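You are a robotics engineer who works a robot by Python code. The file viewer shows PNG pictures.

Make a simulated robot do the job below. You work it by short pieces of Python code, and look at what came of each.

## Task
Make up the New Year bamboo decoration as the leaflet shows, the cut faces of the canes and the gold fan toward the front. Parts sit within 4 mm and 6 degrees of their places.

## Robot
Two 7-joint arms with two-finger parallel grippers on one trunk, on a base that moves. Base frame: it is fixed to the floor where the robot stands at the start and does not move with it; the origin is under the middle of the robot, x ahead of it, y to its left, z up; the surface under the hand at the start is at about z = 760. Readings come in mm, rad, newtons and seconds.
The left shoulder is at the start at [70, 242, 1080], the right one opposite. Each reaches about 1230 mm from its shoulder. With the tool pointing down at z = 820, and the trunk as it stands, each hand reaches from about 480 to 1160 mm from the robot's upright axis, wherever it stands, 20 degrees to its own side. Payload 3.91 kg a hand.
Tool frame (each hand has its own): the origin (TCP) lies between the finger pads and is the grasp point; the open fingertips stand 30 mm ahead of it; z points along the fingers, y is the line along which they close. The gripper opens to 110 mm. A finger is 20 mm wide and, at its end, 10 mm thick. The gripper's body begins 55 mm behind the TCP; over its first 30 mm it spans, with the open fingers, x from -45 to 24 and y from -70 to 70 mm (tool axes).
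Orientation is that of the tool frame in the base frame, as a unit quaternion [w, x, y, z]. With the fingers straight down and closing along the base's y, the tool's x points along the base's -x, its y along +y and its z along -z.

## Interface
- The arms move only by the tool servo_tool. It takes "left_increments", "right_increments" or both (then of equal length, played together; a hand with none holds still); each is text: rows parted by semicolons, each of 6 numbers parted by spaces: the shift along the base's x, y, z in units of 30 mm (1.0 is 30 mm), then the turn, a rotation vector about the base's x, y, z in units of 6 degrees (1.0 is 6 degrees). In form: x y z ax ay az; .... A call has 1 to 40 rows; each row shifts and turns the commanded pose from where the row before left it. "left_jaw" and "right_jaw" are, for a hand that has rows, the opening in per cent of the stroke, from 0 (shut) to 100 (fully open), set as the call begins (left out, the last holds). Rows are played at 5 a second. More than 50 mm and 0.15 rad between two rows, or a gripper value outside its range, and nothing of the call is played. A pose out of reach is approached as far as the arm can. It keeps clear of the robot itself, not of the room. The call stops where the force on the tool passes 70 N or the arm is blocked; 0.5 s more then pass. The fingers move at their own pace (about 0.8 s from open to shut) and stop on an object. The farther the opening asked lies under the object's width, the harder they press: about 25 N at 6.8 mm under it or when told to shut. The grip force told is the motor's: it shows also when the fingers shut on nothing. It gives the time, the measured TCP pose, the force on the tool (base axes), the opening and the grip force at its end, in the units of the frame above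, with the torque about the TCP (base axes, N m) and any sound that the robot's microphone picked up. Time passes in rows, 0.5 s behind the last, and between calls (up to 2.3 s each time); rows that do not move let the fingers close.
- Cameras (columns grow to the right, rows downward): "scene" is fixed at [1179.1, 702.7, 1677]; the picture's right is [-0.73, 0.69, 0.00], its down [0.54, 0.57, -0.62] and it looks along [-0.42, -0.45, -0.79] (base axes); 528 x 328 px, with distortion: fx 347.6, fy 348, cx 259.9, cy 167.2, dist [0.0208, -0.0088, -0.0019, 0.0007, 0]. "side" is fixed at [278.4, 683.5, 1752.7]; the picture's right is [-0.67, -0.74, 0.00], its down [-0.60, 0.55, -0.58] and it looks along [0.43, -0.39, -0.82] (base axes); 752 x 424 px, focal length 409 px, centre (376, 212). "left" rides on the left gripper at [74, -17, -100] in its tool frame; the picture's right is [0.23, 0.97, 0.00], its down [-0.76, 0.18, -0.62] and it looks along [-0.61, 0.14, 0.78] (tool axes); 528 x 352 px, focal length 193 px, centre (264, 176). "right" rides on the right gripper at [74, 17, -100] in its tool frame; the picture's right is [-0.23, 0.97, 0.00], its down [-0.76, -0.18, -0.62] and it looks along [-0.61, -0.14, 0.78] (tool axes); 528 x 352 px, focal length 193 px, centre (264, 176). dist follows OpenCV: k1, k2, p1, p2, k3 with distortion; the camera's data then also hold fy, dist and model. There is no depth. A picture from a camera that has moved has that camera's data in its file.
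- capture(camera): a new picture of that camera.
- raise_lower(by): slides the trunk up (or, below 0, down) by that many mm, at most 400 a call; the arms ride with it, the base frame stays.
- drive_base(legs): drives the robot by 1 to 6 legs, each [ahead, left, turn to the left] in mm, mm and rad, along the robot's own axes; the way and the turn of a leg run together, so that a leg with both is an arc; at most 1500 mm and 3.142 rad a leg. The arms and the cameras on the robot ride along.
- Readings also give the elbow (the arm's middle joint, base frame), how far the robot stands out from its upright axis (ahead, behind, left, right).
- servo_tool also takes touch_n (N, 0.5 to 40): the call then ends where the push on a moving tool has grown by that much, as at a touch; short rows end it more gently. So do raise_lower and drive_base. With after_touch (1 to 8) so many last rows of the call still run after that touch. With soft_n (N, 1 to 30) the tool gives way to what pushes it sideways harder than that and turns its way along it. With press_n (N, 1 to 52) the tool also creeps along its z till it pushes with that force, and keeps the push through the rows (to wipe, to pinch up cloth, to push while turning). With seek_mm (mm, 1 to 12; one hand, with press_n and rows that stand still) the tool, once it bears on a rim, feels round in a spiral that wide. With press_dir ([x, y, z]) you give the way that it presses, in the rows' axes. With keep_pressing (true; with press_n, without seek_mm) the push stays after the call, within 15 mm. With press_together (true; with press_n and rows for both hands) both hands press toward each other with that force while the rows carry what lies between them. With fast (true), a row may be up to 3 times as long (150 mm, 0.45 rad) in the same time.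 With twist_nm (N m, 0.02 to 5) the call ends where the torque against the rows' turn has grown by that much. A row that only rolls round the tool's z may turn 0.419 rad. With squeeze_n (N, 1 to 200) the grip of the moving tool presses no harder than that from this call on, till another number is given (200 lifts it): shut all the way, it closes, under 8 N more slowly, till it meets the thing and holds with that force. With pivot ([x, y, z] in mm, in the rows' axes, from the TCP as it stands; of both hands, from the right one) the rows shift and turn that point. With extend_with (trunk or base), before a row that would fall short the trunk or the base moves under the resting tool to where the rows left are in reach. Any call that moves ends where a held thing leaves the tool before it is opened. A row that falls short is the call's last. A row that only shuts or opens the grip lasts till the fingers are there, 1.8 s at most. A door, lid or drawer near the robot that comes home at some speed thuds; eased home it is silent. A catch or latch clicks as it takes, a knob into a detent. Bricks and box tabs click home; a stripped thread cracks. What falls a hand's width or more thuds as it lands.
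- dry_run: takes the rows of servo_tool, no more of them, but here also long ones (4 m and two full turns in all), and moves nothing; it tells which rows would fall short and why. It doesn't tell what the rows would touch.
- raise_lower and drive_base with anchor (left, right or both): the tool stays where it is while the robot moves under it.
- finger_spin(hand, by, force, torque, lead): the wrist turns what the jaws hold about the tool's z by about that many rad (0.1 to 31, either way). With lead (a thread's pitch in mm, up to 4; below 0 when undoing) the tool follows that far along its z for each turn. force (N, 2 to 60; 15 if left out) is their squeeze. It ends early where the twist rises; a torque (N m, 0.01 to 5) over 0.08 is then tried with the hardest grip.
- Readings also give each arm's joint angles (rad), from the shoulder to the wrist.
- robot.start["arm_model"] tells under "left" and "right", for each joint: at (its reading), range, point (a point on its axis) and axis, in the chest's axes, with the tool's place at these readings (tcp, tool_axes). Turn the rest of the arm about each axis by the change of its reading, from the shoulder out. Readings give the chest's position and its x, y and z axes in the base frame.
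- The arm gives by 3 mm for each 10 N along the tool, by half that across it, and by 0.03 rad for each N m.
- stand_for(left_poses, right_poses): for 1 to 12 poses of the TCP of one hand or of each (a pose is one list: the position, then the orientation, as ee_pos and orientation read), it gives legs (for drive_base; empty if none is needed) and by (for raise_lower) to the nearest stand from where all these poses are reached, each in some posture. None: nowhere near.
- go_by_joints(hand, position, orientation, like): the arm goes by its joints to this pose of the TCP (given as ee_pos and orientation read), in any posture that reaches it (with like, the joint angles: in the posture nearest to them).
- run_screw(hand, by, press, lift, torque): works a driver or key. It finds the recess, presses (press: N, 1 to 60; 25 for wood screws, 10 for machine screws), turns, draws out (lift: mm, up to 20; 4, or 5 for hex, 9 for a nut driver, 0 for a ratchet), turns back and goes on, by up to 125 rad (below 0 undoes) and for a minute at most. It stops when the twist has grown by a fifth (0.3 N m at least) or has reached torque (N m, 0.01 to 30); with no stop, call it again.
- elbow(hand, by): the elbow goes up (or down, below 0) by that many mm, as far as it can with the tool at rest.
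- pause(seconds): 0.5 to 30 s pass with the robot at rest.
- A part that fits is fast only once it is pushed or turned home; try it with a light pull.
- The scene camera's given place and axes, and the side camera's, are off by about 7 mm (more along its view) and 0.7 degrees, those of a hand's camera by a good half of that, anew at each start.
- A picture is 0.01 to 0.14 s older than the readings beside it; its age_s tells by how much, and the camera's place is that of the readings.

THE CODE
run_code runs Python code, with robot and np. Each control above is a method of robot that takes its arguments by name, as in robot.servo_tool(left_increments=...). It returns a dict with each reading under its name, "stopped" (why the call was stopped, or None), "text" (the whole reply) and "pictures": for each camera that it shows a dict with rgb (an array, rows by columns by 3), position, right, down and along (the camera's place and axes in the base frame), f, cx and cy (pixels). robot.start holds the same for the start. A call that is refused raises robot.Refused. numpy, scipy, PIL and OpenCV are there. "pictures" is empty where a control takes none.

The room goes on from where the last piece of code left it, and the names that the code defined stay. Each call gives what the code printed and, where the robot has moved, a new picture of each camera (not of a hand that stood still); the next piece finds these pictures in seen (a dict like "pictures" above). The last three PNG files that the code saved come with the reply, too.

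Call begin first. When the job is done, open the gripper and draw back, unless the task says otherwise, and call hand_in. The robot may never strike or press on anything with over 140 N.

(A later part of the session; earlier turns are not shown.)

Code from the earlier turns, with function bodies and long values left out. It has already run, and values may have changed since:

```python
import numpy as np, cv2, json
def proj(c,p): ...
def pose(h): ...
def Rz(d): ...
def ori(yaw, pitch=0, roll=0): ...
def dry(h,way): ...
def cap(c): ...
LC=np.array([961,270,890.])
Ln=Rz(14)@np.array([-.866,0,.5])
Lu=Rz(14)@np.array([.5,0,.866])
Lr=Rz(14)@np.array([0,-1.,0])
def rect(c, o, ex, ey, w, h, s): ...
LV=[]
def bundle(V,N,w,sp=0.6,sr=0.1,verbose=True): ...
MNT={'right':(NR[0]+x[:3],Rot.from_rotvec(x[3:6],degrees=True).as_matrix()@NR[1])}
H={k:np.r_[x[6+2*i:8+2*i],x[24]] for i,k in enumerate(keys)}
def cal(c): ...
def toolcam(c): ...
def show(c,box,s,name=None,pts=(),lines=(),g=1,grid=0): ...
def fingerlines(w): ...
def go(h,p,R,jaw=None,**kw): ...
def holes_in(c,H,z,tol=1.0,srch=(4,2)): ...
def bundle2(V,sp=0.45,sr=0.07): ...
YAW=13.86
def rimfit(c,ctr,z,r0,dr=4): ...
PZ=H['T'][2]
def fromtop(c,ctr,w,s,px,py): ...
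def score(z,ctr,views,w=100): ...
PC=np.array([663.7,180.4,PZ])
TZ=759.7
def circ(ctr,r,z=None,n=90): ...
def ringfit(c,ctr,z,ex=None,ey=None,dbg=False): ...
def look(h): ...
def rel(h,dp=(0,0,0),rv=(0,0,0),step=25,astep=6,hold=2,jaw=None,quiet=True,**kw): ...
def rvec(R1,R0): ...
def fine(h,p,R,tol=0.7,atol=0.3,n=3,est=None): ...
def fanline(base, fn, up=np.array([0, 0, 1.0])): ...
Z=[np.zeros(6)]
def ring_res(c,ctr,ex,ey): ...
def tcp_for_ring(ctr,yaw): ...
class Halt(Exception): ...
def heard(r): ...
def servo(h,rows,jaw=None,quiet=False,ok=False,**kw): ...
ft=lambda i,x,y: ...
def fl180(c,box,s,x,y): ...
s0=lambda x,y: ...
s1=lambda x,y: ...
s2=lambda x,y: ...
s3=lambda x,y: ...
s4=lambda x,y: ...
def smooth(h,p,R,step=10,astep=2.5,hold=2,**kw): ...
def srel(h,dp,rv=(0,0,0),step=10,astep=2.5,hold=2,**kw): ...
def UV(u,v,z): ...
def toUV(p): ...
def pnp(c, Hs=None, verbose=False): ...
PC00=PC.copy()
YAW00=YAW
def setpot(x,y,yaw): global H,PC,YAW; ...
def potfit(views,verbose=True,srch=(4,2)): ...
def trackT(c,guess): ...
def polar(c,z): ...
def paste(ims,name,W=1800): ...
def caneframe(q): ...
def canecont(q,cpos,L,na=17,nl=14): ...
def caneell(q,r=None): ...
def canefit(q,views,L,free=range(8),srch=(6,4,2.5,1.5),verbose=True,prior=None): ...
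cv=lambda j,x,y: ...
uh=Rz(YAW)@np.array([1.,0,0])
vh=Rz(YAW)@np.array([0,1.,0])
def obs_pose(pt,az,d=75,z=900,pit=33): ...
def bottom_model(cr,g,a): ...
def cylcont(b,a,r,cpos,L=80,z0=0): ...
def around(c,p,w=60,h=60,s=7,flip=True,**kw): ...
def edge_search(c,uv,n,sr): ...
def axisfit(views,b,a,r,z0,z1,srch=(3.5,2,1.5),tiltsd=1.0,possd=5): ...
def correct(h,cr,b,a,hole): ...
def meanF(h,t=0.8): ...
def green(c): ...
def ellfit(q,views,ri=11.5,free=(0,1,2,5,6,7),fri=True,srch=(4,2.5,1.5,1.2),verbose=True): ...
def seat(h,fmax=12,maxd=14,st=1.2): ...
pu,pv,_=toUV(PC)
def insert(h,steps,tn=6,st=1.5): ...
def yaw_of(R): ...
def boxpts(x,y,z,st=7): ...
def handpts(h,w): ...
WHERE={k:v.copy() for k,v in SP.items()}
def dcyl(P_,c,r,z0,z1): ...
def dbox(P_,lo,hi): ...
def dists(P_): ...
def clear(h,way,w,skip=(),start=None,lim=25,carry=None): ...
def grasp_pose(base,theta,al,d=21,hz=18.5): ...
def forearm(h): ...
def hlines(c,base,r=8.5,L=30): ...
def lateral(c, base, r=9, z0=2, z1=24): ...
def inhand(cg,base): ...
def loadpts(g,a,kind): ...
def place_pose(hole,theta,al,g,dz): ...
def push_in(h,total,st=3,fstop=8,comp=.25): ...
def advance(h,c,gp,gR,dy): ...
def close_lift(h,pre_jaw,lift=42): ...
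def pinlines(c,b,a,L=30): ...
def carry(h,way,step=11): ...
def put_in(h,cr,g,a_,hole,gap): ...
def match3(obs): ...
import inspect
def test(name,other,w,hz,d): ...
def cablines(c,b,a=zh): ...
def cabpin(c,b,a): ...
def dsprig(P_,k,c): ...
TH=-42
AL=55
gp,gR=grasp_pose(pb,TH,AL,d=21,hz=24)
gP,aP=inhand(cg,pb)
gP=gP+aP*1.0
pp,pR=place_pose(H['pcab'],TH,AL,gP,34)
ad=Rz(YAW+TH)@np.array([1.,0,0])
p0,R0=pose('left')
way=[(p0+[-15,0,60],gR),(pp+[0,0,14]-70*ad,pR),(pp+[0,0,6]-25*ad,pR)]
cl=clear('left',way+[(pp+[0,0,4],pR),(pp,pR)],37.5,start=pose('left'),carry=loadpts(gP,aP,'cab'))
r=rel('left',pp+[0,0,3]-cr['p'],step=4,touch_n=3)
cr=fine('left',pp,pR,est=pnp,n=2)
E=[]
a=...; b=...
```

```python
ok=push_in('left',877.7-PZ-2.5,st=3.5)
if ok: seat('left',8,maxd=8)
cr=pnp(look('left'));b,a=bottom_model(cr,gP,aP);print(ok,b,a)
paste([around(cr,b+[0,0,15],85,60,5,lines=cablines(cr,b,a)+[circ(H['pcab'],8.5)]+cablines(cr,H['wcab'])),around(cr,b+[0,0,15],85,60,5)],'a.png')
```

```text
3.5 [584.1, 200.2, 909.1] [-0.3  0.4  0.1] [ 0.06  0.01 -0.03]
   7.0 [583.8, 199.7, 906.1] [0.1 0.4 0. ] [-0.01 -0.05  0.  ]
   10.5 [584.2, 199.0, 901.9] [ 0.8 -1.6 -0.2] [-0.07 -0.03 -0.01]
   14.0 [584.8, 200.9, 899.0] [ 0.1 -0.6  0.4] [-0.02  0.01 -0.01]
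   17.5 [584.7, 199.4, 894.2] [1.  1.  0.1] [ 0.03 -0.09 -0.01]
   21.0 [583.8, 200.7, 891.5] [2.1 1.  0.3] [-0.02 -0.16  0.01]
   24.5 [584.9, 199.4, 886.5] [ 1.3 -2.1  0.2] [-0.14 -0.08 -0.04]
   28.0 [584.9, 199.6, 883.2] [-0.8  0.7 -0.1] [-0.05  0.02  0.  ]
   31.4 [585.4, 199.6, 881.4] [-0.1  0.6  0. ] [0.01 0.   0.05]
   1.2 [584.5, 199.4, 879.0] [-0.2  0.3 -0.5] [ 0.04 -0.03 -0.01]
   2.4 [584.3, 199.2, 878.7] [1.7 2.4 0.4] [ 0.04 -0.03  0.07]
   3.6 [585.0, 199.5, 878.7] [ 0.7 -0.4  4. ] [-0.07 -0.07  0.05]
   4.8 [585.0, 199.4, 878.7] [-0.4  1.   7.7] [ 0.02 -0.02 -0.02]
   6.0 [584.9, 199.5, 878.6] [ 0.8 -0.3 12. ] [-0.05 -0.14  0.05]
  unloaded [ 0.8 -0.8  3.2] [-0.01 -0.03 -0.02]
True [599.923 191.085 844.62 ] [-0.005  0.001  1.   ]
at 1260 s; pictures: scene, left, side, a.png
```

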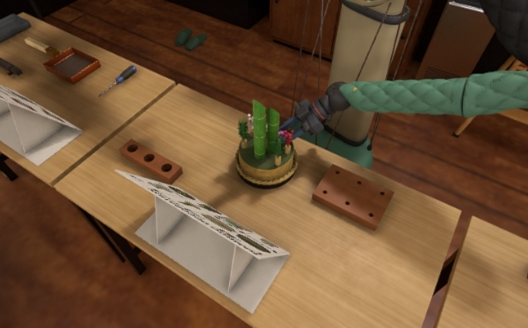

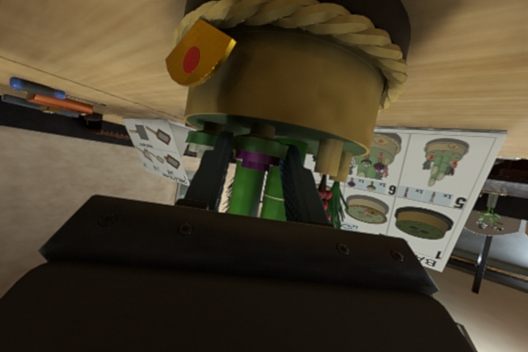

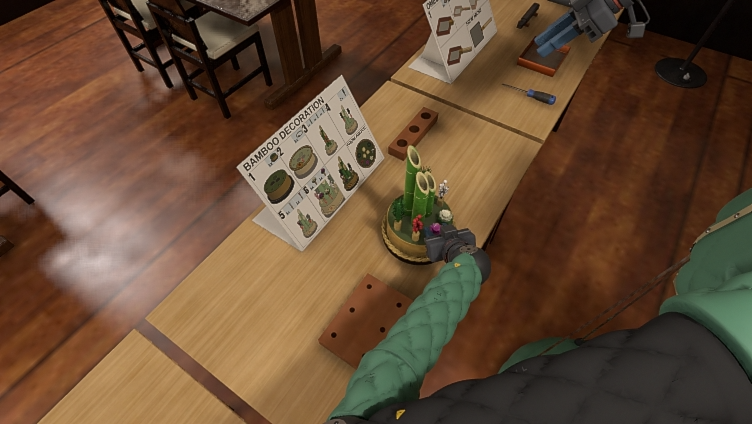

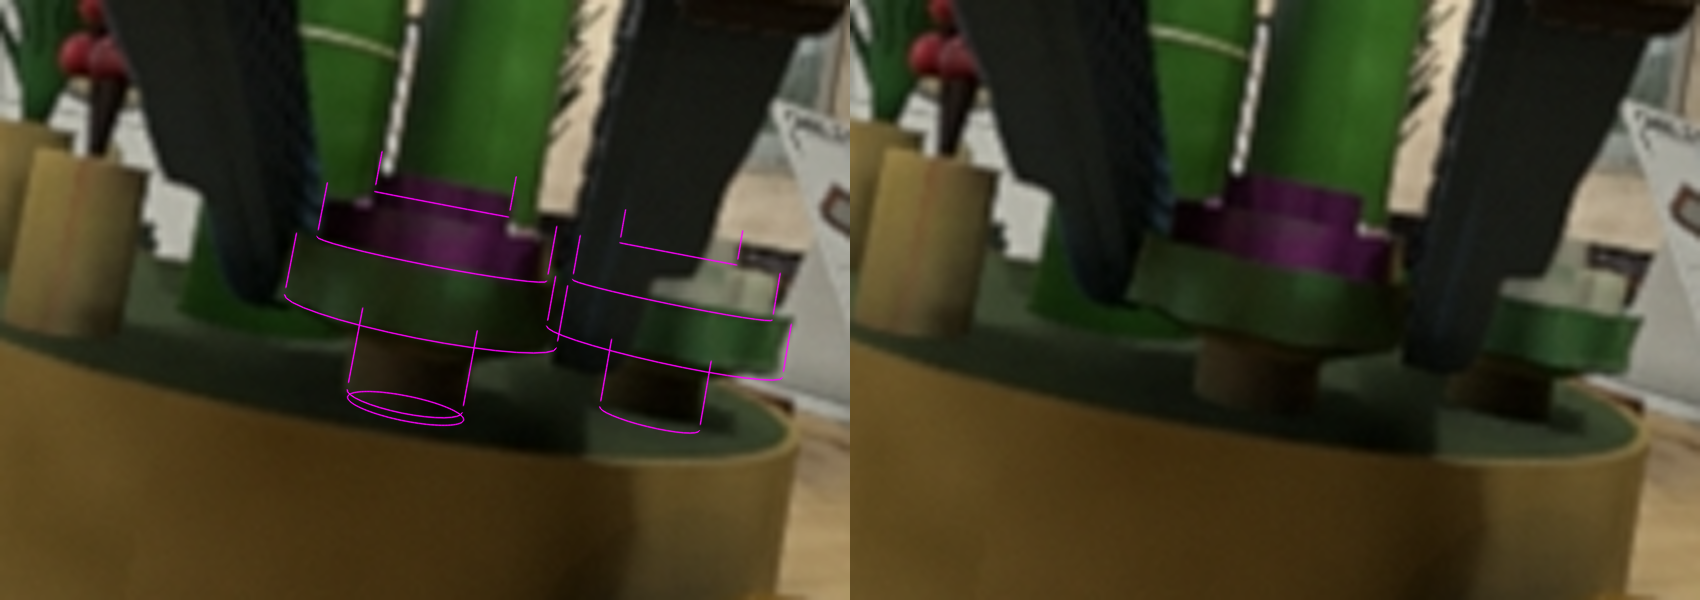

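```python
rel('left',(0,0,0.6),hold=1)
servo('left',Z*3,jaw=39.5);print(meanF('left'))
r=rel('left',-30*pR[:,2],step=3,touch_n=3);print(r['stopped'])
if not r['stopped']:
    r=rel('left',-40*pR[:,2],step=5,touch_n=4);print(r['stopped'])
WHERE['pcab']=H['pcab'].copy()
c=look('left')
paste([around(c,H['pcab']+[0,0,25],85,60,5,lines=cablines(c,H['pcab'])+cablines(c,H['wcab'])),around(c,H['pcab']+[0,0,25],85,60,5)],'a.png')
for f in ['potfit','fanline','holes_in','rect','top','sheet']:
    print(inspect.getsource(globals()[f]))
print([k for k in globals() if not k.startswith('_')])
```

```text
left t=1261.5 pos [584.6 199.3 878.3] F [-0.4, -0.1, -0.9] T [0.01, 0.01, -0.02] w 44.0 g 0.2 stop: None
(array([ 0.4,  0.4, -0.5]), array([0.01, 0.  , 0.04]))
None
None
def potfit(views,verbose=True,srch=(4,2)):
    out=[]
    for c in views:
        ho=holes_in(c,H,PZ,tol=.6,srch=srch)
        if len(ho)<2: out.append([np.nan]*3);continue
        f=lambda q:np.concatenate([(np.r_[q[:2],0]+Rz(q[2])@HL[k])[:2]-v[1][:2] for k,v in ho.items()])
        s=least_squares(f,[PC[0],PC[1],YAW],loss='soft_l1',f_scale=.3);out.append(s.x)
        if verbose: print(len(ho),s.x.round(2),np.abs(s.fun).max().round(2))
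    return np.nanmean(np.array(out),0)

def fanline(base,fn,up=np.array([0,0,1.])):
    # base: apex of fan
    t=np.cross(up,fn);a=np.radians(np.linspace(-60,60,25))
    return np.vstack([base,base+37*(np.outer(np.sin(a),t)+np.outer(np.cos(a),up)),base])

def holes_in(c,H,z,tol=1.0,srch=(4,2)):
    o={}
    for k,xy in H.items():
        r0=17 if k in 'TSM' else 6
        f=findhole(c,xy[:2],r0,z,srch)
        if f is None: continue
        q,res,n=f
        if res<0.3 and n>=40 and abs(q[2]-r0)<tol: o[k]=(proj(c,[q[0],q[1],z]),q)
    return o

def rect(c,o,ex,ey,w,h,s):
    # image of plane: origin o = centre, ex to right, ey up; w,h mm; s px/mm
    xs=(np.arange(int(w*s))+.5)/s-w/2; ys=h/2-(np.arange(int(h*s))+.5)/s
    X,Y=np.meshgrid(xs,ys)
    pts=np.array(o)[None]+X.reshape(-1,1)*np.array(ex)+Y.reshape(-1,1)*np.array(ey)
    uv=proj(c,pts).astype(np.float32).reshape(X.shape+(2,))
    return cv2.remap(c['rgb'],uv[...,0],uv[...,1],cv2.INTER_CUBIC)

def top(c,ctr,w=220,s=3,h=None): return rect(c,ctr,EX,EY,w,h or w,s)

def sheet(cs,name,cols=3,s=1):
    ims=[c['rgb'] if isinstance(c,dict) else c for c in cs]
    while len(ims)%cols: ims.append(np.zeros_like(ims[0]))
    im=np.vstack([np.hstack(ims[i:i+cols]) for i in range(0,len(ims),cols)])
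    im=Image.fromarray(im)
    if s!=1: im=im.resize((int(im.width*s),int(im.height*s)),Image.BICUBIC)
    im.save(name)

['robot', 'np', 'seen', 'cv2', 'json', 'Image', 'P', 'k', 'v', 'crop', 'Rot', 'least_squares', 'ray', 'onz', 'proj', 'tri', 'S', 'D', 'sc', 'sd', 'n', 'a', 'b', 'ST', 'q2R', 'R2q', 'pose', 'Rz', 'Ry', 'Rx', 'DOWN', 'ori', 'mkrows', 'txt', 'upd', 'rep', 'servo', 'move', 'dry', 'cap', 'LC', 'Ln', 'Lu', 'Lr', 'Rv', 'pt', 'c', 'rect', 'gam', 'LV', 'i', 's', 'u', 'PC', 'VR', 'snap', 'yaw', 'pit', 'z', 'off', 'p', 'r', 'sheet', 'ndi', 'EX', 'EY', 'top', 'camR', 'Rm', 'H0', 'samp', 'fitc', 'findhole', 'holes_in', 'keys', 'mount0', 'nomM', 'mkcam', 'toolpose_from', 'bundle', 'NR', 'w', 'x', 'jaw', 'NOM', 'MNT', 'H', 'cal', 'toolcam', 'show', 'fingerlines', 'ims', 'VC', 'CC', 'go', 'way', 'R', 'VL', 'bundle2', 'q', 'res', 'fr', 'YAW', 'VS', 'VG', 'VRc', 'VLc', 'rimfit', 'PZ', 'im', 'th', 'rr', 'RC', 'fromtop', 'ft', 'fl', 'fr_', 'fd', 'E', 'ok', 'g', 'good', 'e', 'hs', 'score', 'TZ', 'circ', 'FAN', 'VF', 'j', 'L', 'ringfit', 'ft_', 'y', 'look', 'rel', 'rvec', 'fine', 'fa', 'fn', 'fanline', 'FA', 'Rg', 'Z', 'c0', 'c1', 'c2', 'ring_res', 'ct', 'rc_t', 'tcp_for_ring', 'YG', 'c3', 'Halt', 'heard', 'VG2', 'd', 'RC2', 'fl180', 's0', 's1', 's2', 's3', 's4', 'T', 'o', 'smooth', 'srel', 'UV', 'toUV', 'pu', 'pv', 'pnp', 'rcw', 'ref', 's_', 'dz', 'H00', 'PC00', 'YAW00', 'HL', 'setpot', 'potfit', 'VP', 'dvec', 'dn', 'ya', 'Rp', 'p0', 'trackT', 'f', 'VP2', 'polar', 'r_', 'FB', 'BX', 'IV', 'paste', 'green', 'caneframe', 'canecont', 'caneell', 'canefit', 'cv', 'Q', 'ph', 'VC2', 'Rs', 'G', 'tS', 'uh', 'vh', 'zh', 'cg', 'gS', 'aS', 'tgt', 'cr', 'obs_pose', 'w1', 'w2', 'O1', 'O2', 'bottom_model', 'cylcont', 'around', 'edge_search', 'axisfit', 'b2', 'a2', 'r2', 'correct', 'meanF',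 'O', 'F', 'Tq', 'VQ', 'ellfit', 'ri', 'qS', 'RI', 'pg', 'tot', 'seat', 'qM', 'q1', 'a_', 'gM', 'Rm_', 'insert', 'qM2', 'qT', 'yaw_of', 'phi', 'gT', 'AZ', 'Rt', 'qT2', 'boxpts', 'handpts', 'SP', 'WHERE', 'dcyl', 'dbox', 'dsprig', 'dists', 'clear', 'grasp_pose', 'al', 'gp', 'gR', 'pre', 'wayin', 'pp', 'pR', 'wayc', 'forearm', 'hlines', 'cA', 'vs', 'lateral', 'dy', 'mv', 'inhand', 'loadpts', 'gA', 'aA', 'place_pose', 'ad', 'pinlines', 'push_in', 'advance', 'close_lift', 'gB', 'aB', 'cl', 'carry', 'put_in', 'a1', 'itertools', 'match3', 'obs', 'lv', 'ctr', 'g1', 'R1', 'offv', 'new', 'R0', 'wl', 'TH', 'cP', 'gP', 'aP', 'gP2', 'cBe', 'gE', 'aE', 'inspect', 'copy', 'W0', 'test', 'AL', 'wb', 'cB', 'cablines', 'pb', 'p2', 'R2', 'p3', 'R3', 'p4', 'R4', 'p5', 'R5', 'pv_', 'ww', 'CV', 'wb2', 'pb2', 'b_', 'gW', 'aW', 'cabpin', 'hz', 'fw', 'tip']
at 1268 s; pictures: scene, left, side, a.png
```

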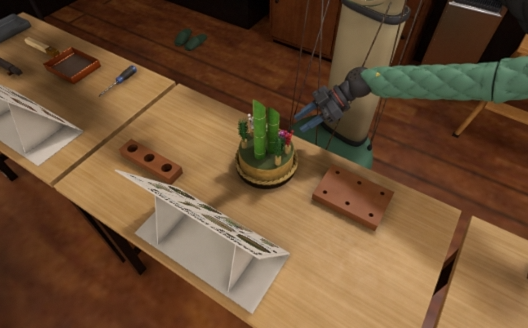

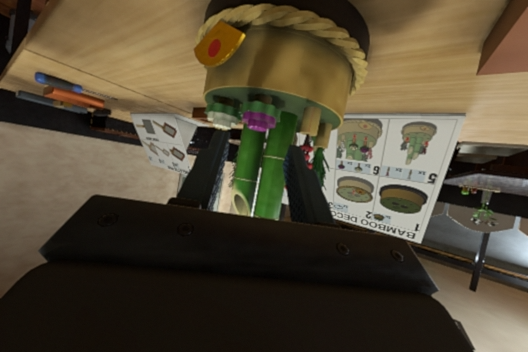

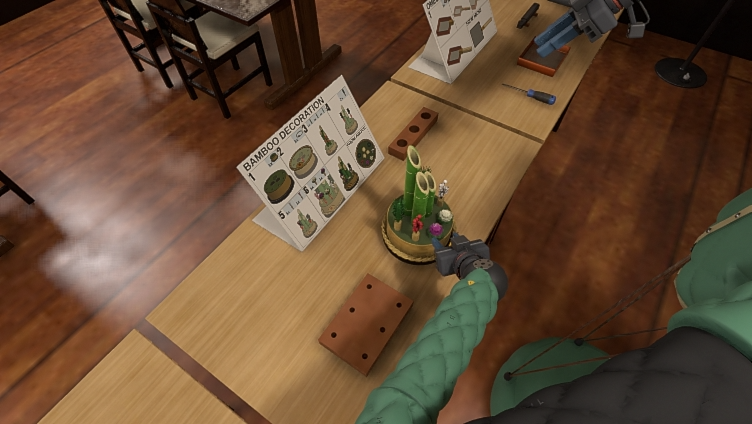

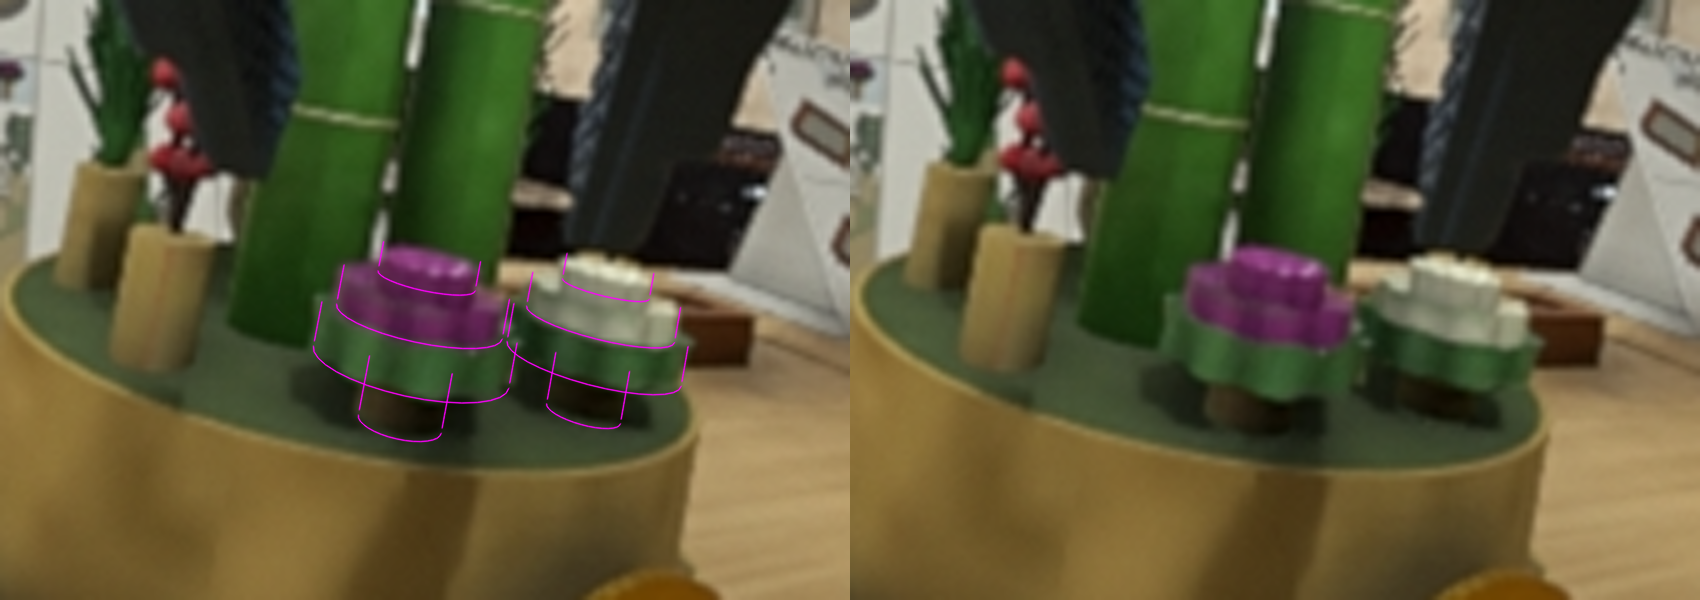

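```python
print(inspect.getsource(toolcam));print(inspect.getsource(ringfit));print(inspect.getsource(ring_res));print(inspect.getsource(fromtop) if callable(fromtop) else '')
def tcp_for_cam(h,cp,R): return np.array(cp)-R@MNT[h][0]
Rf=ori(YAW-10,45)
views=[(tcp_for_cam('left',UV(pu-215,pv,900),Rf),Rf)]
Rf2=ori(YAW-10,30);views.append((tcp_for_cam('left',UV(pu-230,pv,1090),Rf2),Rf2))
Rf3=ori(YAW-10,0);views.append((tcp_for_cam('left',UV(pu-60,pv,1260),Rf3),Rf3))
p0,R0=pose('left')
way=[(p0+[-25,15,20],R0)]+views[:2]+[(views[2][0]+[-100,0,0],Rf3),views[2]]
print([w[0].round() for w in way])
print(clear('left',way,110,start=pose('left'),lim=40));dry('left',way)
```

```text
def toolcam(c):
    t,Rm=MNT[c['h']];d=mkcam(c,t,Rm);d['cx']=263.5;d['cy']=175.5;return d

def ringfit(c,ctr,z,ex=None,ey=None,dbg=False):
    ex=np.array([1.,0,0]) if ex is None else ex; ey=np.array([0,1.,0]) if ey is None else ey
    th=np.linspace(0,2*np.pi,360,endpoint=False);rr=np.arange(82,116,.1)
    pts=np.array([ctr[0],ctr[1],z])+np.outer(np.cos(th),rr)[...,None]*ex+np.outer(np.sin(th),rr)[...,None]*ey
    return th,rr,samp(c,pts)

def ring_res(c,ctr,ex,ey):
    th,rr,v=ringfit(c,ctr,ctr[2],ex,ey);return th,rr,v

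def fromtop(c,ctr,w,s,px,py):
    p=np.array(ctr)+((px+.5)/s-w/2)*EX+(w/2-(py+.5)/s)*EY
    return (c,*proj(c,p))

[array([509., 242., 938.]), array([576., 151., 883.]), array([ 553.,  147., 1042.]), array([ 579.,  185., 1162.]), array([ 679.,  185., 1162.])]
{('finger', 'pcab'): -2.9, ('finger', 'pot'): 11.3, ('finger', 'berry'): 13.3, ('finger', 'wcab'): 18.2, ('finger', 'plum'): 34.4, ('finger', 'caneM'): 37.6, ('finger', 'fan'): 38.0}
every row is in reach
at 1268 s; pictures: scene, side
```

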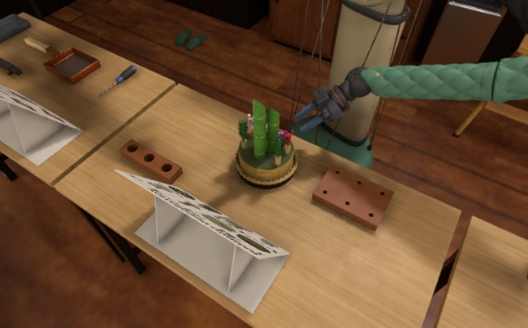

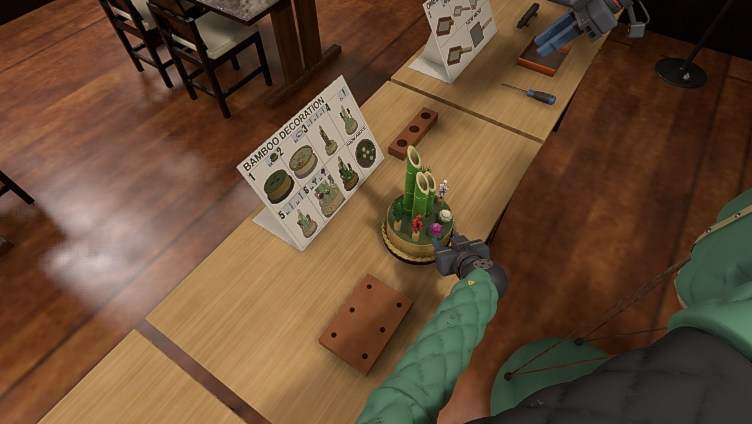

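```python
views=[(tcp_for_cam('left',UV(pu-290,pv,890),Rf),Rf),(tcp_for_cam('left',UV(pu-260,pv,1100),Rf2),Rf2)]
Rf3=ori(YAW-10,-15);views.append((tcp_for_cam('left',UV(pu-5,pv,1290),Rf3),Rf3))
way=[(p0+[-35,15,20],R0),views[0],views[1],(views[2][0]+[-150,0,0],ori(YAW-10,5)),views[2]]
print([w[0].round() for w in way])
cl=clear('left',way,70,start=pose('left'),lim=50);print(cl);dry('left',way);print(pose('right')[0])
```

```text
[array([499., 242., 938.]), array([503., 133., 873.]), array([ 524.,  140., 1052.]), array([ 554.,  196., 1176.]), array([ 704.,  196., 1176.])]
{('finger', 'berry'): 27.3, ('finger', 'fan'): 37.9, ('finger', 'pcab'): 46.1, ('finger', 'pot'): 47.5}
every row is in reach
[ 591.7  -60.2 1299.6]
at 1268 s; pictures: scene, side
```

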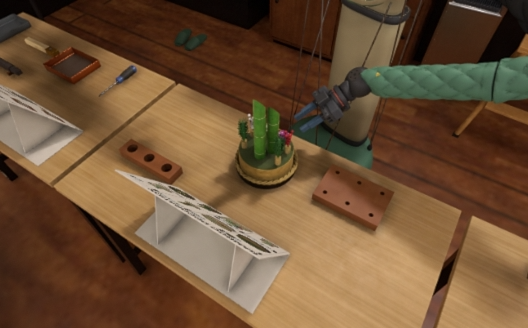

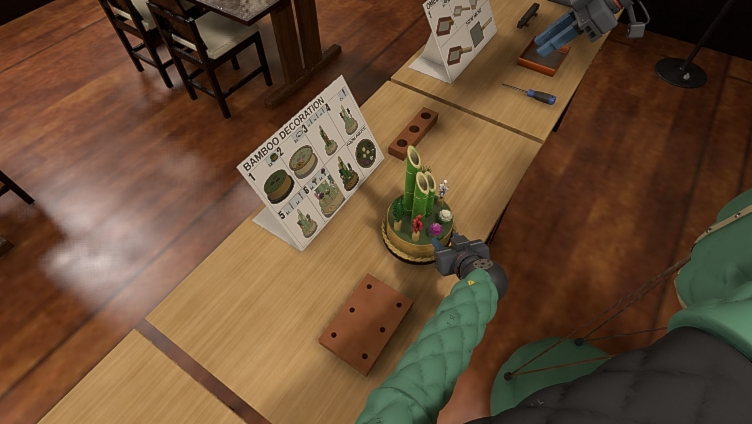

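```python
smooth('left',*way[0],step=10,hold=1)
F1=go('left',*views[0],jaw=64,step=10)
F2=go('left',*views[1],step=12)
smooth('left',*way[3],step=12,hold=1)
F3=go('left',*views[2],step=10)
P3=np.r_[PC[:2],PZ]
ring=lambda z,r=102:circ(np.r_[PC[:2],z],r,n=90)
paste([around(F1,P3-[0,0,15],110,85,4),around(F2,P3+[0,0,60],100,85,4)],'a.png')
def face(c,ctr,w,s): return rect(c,ctr,-vh,uh,w,w,s)
paste([face(F3,P3,250,3.4),face(F3,np.r_[PC[:2],790],250,3.4)],'b.png')
print(type(LV),type(LC),LC,Ln,Lu,Lr)
```

```text
left [501.2 131.6 873. ] err [-1.8 -1.7 -0.4] F [-0.6, -0.3, -0.6] None [ 0.88  0.81 -1.81  2.32 -0.08 -1.55  1.78]
left [ 524.5  141.5 1050.7] err [ 0.8  1.6 -1.6] F [-0.7, -1.3, 0.1] None [ 1.11  0.88 -1.55  2.5   0.6  -1.65  1.64]
left [ 704.7  196.6 1175.9] err [0.4 0.2 0.2] F [0.0, 0.2, 0.3] None [ 1.36  0.81 -1.32  1.89  1.69 -1.81  1.15]
<class 'list'> <class 'numpy.ndarray'> [961. 270. 890.] [-0.84 -0.21  0.5 ] [0.485 0.121 0.866] [ 0.242 -0.97   0.   ]
at 1287 s; pictures: scene, left, side, a.png, b.png
```

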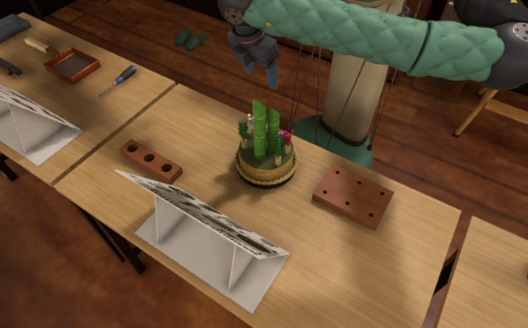

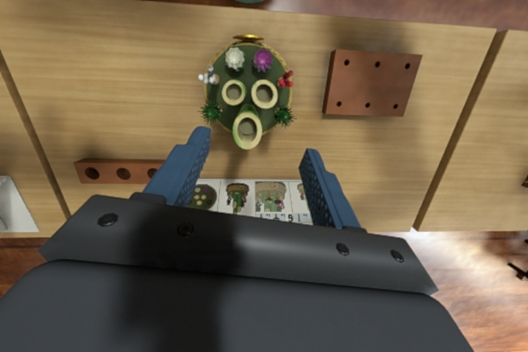

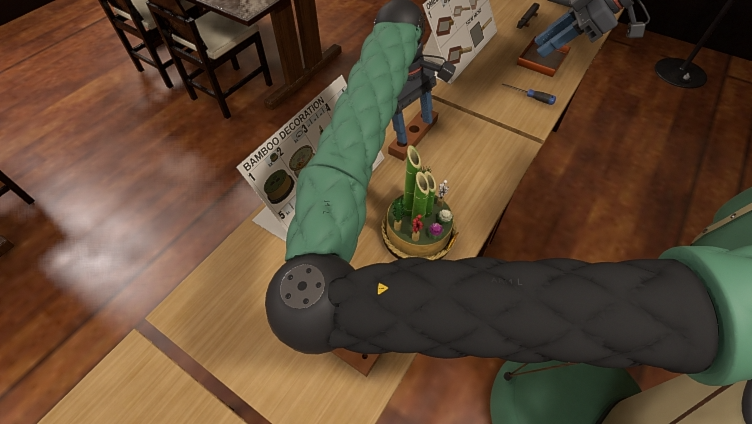

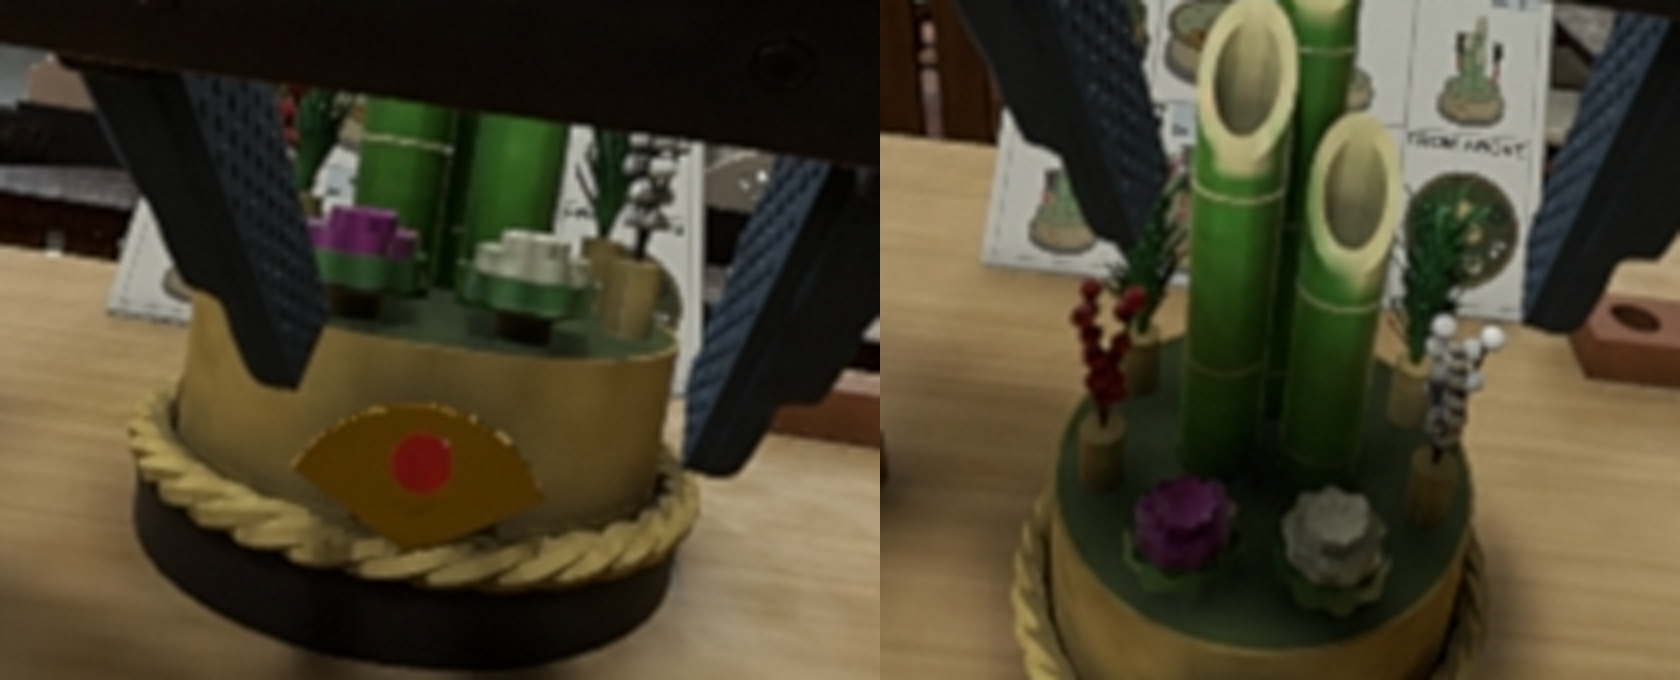

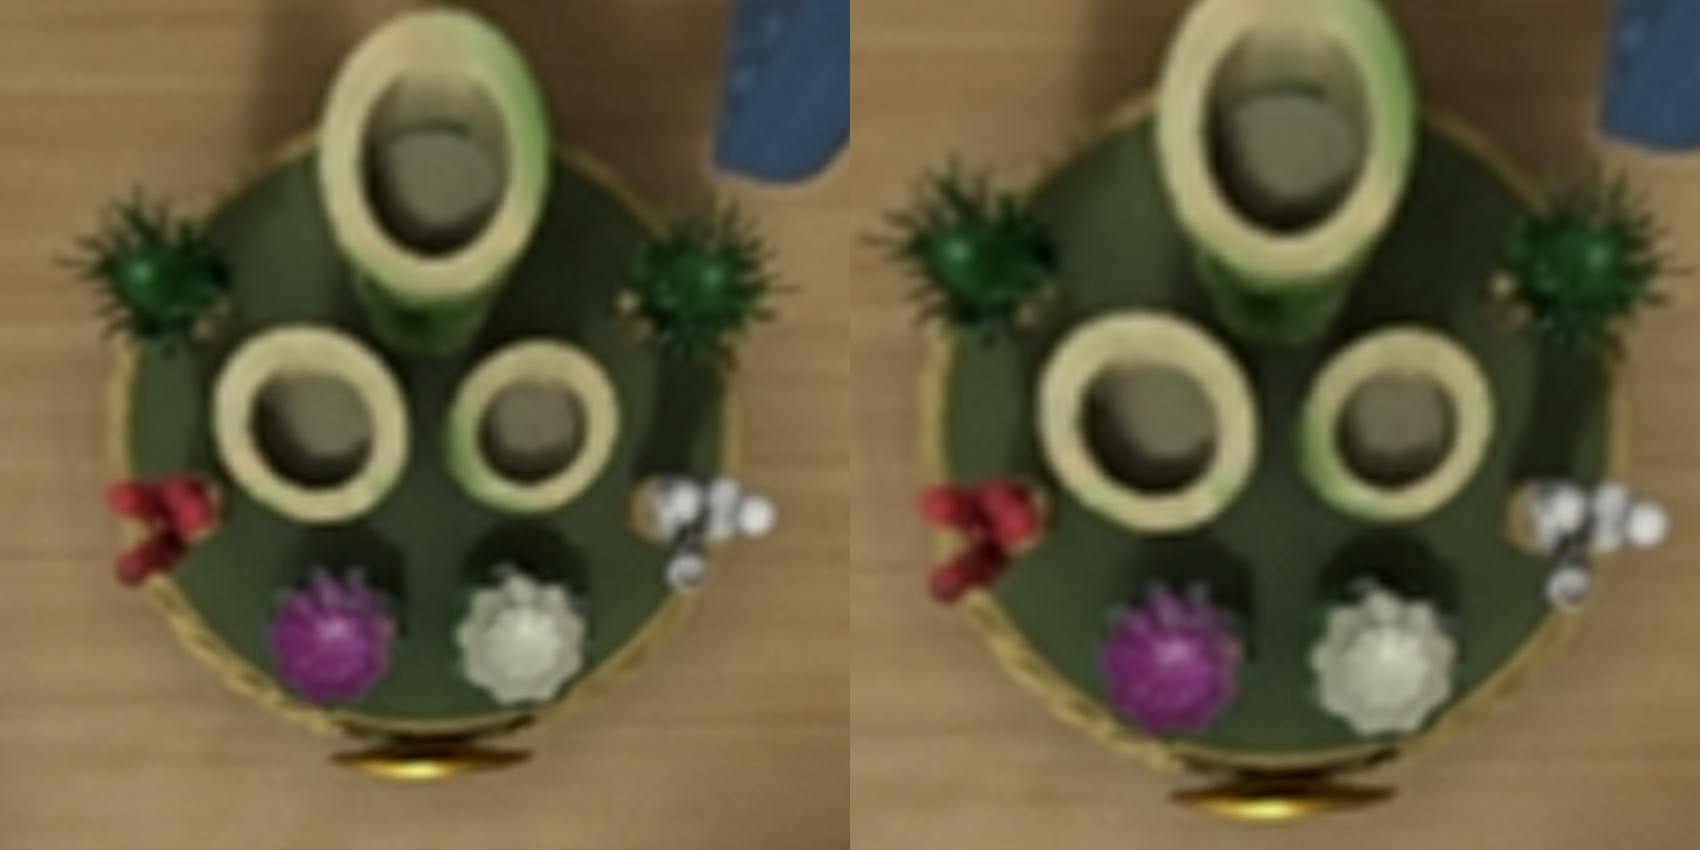

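```python
print(len(LV))
best=None
tp=LC+Lr*150-Lu*70
sc_=[]
for i,c in enumerate(LV):
    uv=proj(c,tp);d=np.linalg.norm(c['position']-tp);sc_.append((round(d),i,uv.round()))
print(sorted(sc_,key=lambda t:t[0]))
ok=[s for s in sorted(sc_,key=lambda t:t[0]) if 60<s[2][0]<470 and 20<s[2][1]<170]
paste([rect(LV[s[1]],tp,Lr,Lu,150,150,4) for s in ok[:3]],'a.png')
L=[circ(np.r_[PC[:2],PZ],90,n=120),circ(np.r_[PC[:2],790],106,n=120)]+[circ(H[k],9 if k not in 'TSM' else 17) for k in H]
fnv=-uh;L2=[fanline(np.r_[PC[:2],793]-104*uh,fnv),circ(np.r_[PC[:2],PZ],90,n=120),circ(np.r_[PC[:2],TZ],102,n=120)]
paste([around(F3,P3,60,60,7,lines=L),around(F1,P3-[0,0,30],90,75,5,lines=L2)],'b.png')
print(PC,PC00,YAW,YAW00)
```

```text
5
[(199, 2, array([237.,  91.])), (237, 1, array([143., 114.])), (246, 3, array([161., -52.])), (325, 0, array([ 49., 139.])), (336, 4, array([ 1., 13.]))]
[663.366 180.334 843.84 ] [663.7  180.4  843.84] 13.84597523059069 13.86
at 1287 s; pictures: a.png, b.png
```

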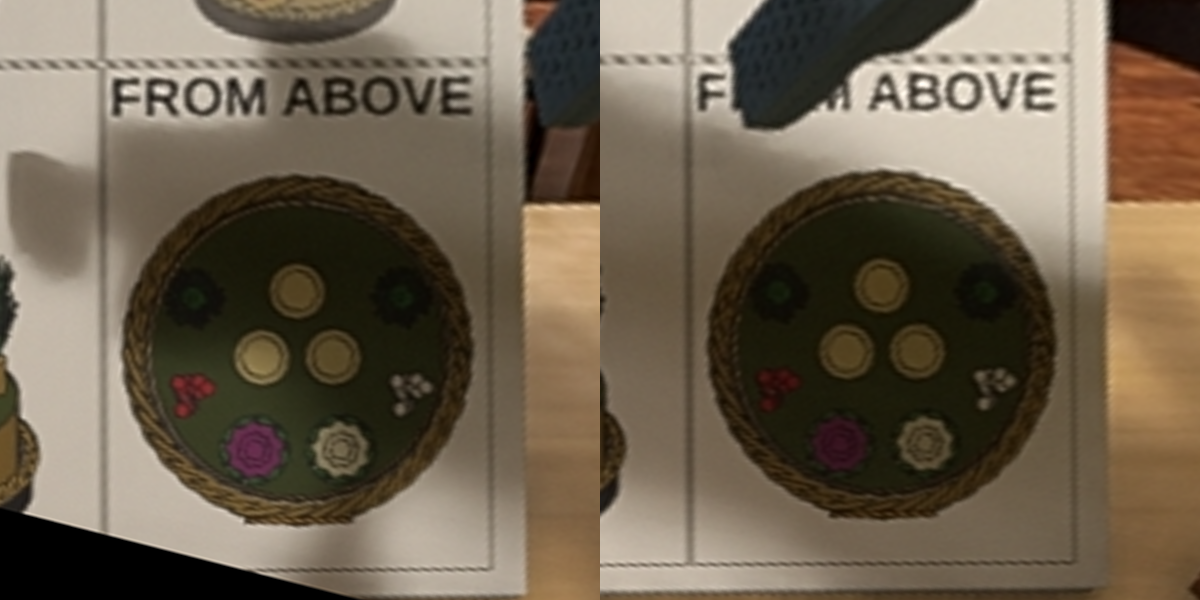

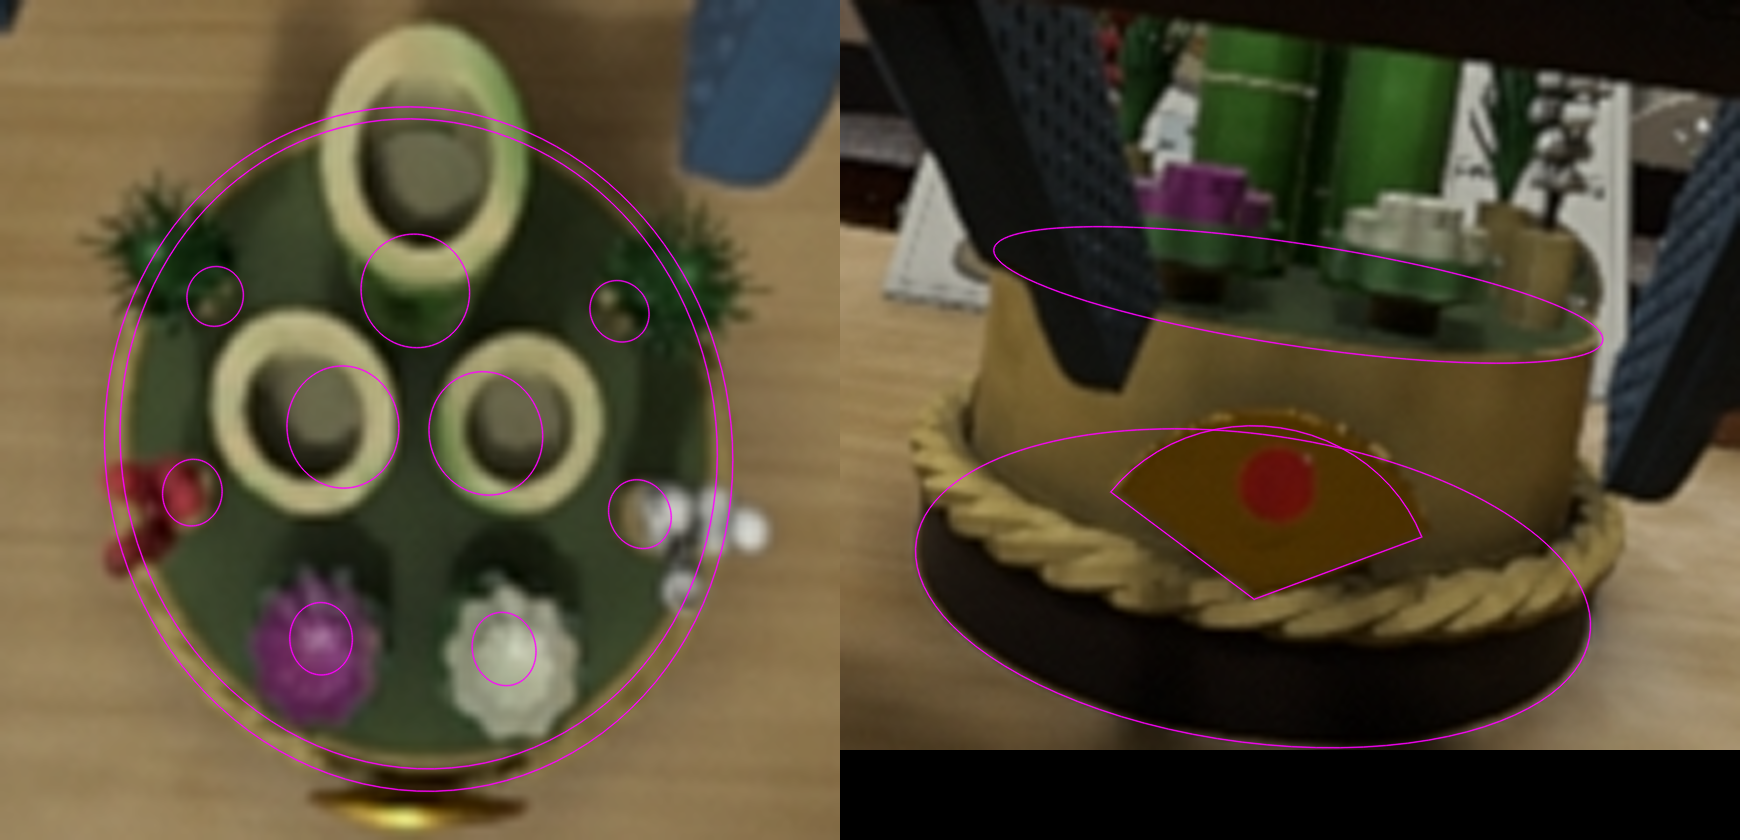

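```python
way=[(np.array([600,300,1260.]),ori(YAW-10,10)),(np.array([560,430,1250.]),ori(YAW-10,25))]
print(clear('left',way,110,start=pose('left'),lim=70));dry('left',way)
for p,R in way: smooth('left',p,R,step=14,hold=1)
servo('left',Z*4,jaw=100);servo('right',Z*4,jaw=100)
s1=cap('side');s2=cap('scene')
paste([around(s1,P3+[0,0,60],80,80,5,flip=False),around(s2,P3+[0,0,60],70,70,5,flip=False)],'a.png')
```

```text
{('finger', 'caneT'): 67.3}
every row is in reach
left t=1295.7 pos [ 561.9  428.9 1251.1] F [0.3, -0.2, 0.7] T [-0.01, -0.04, -0.04] w 109.7 g 0.0 stop: None
right t=1297.8 pos [ 591.2  -59.8 1298.5] F [0.0, -0.6, -0.6] T [0.01, 0.03, -0.01] w 110.0 g 0.0 stop: None
at 1298 s; pictures: scene, right, left, side, a.png
```

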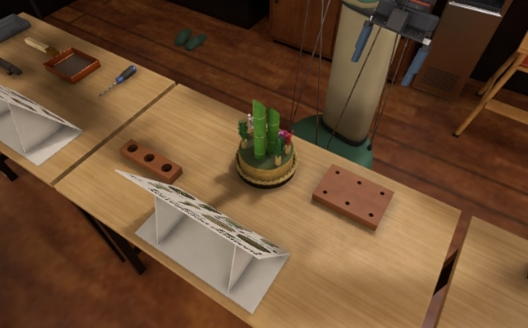

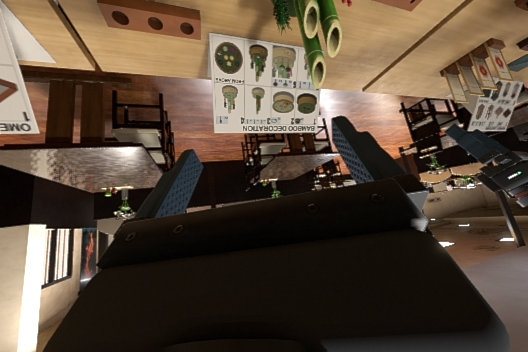

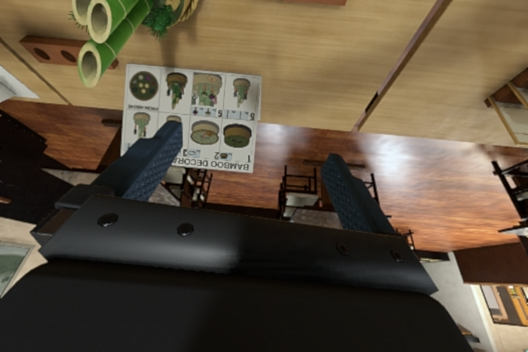

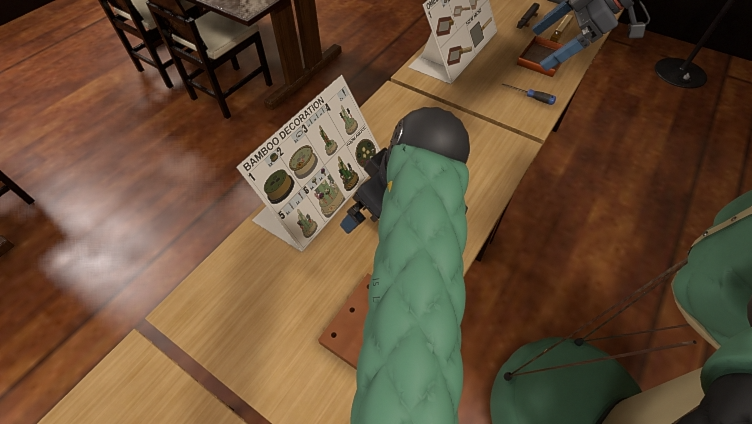

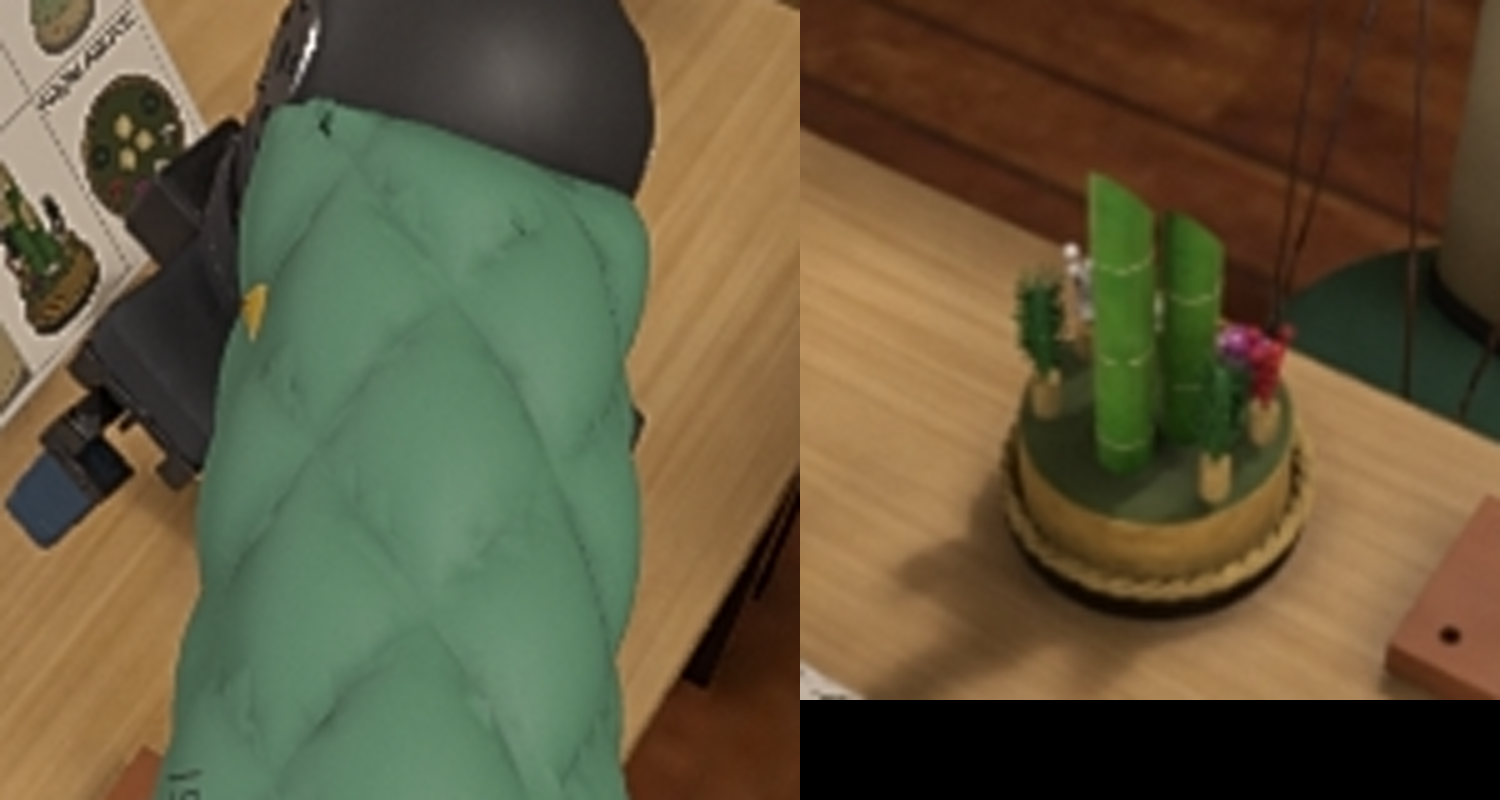

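Request:
hand_in()

```text
Handed in.
```

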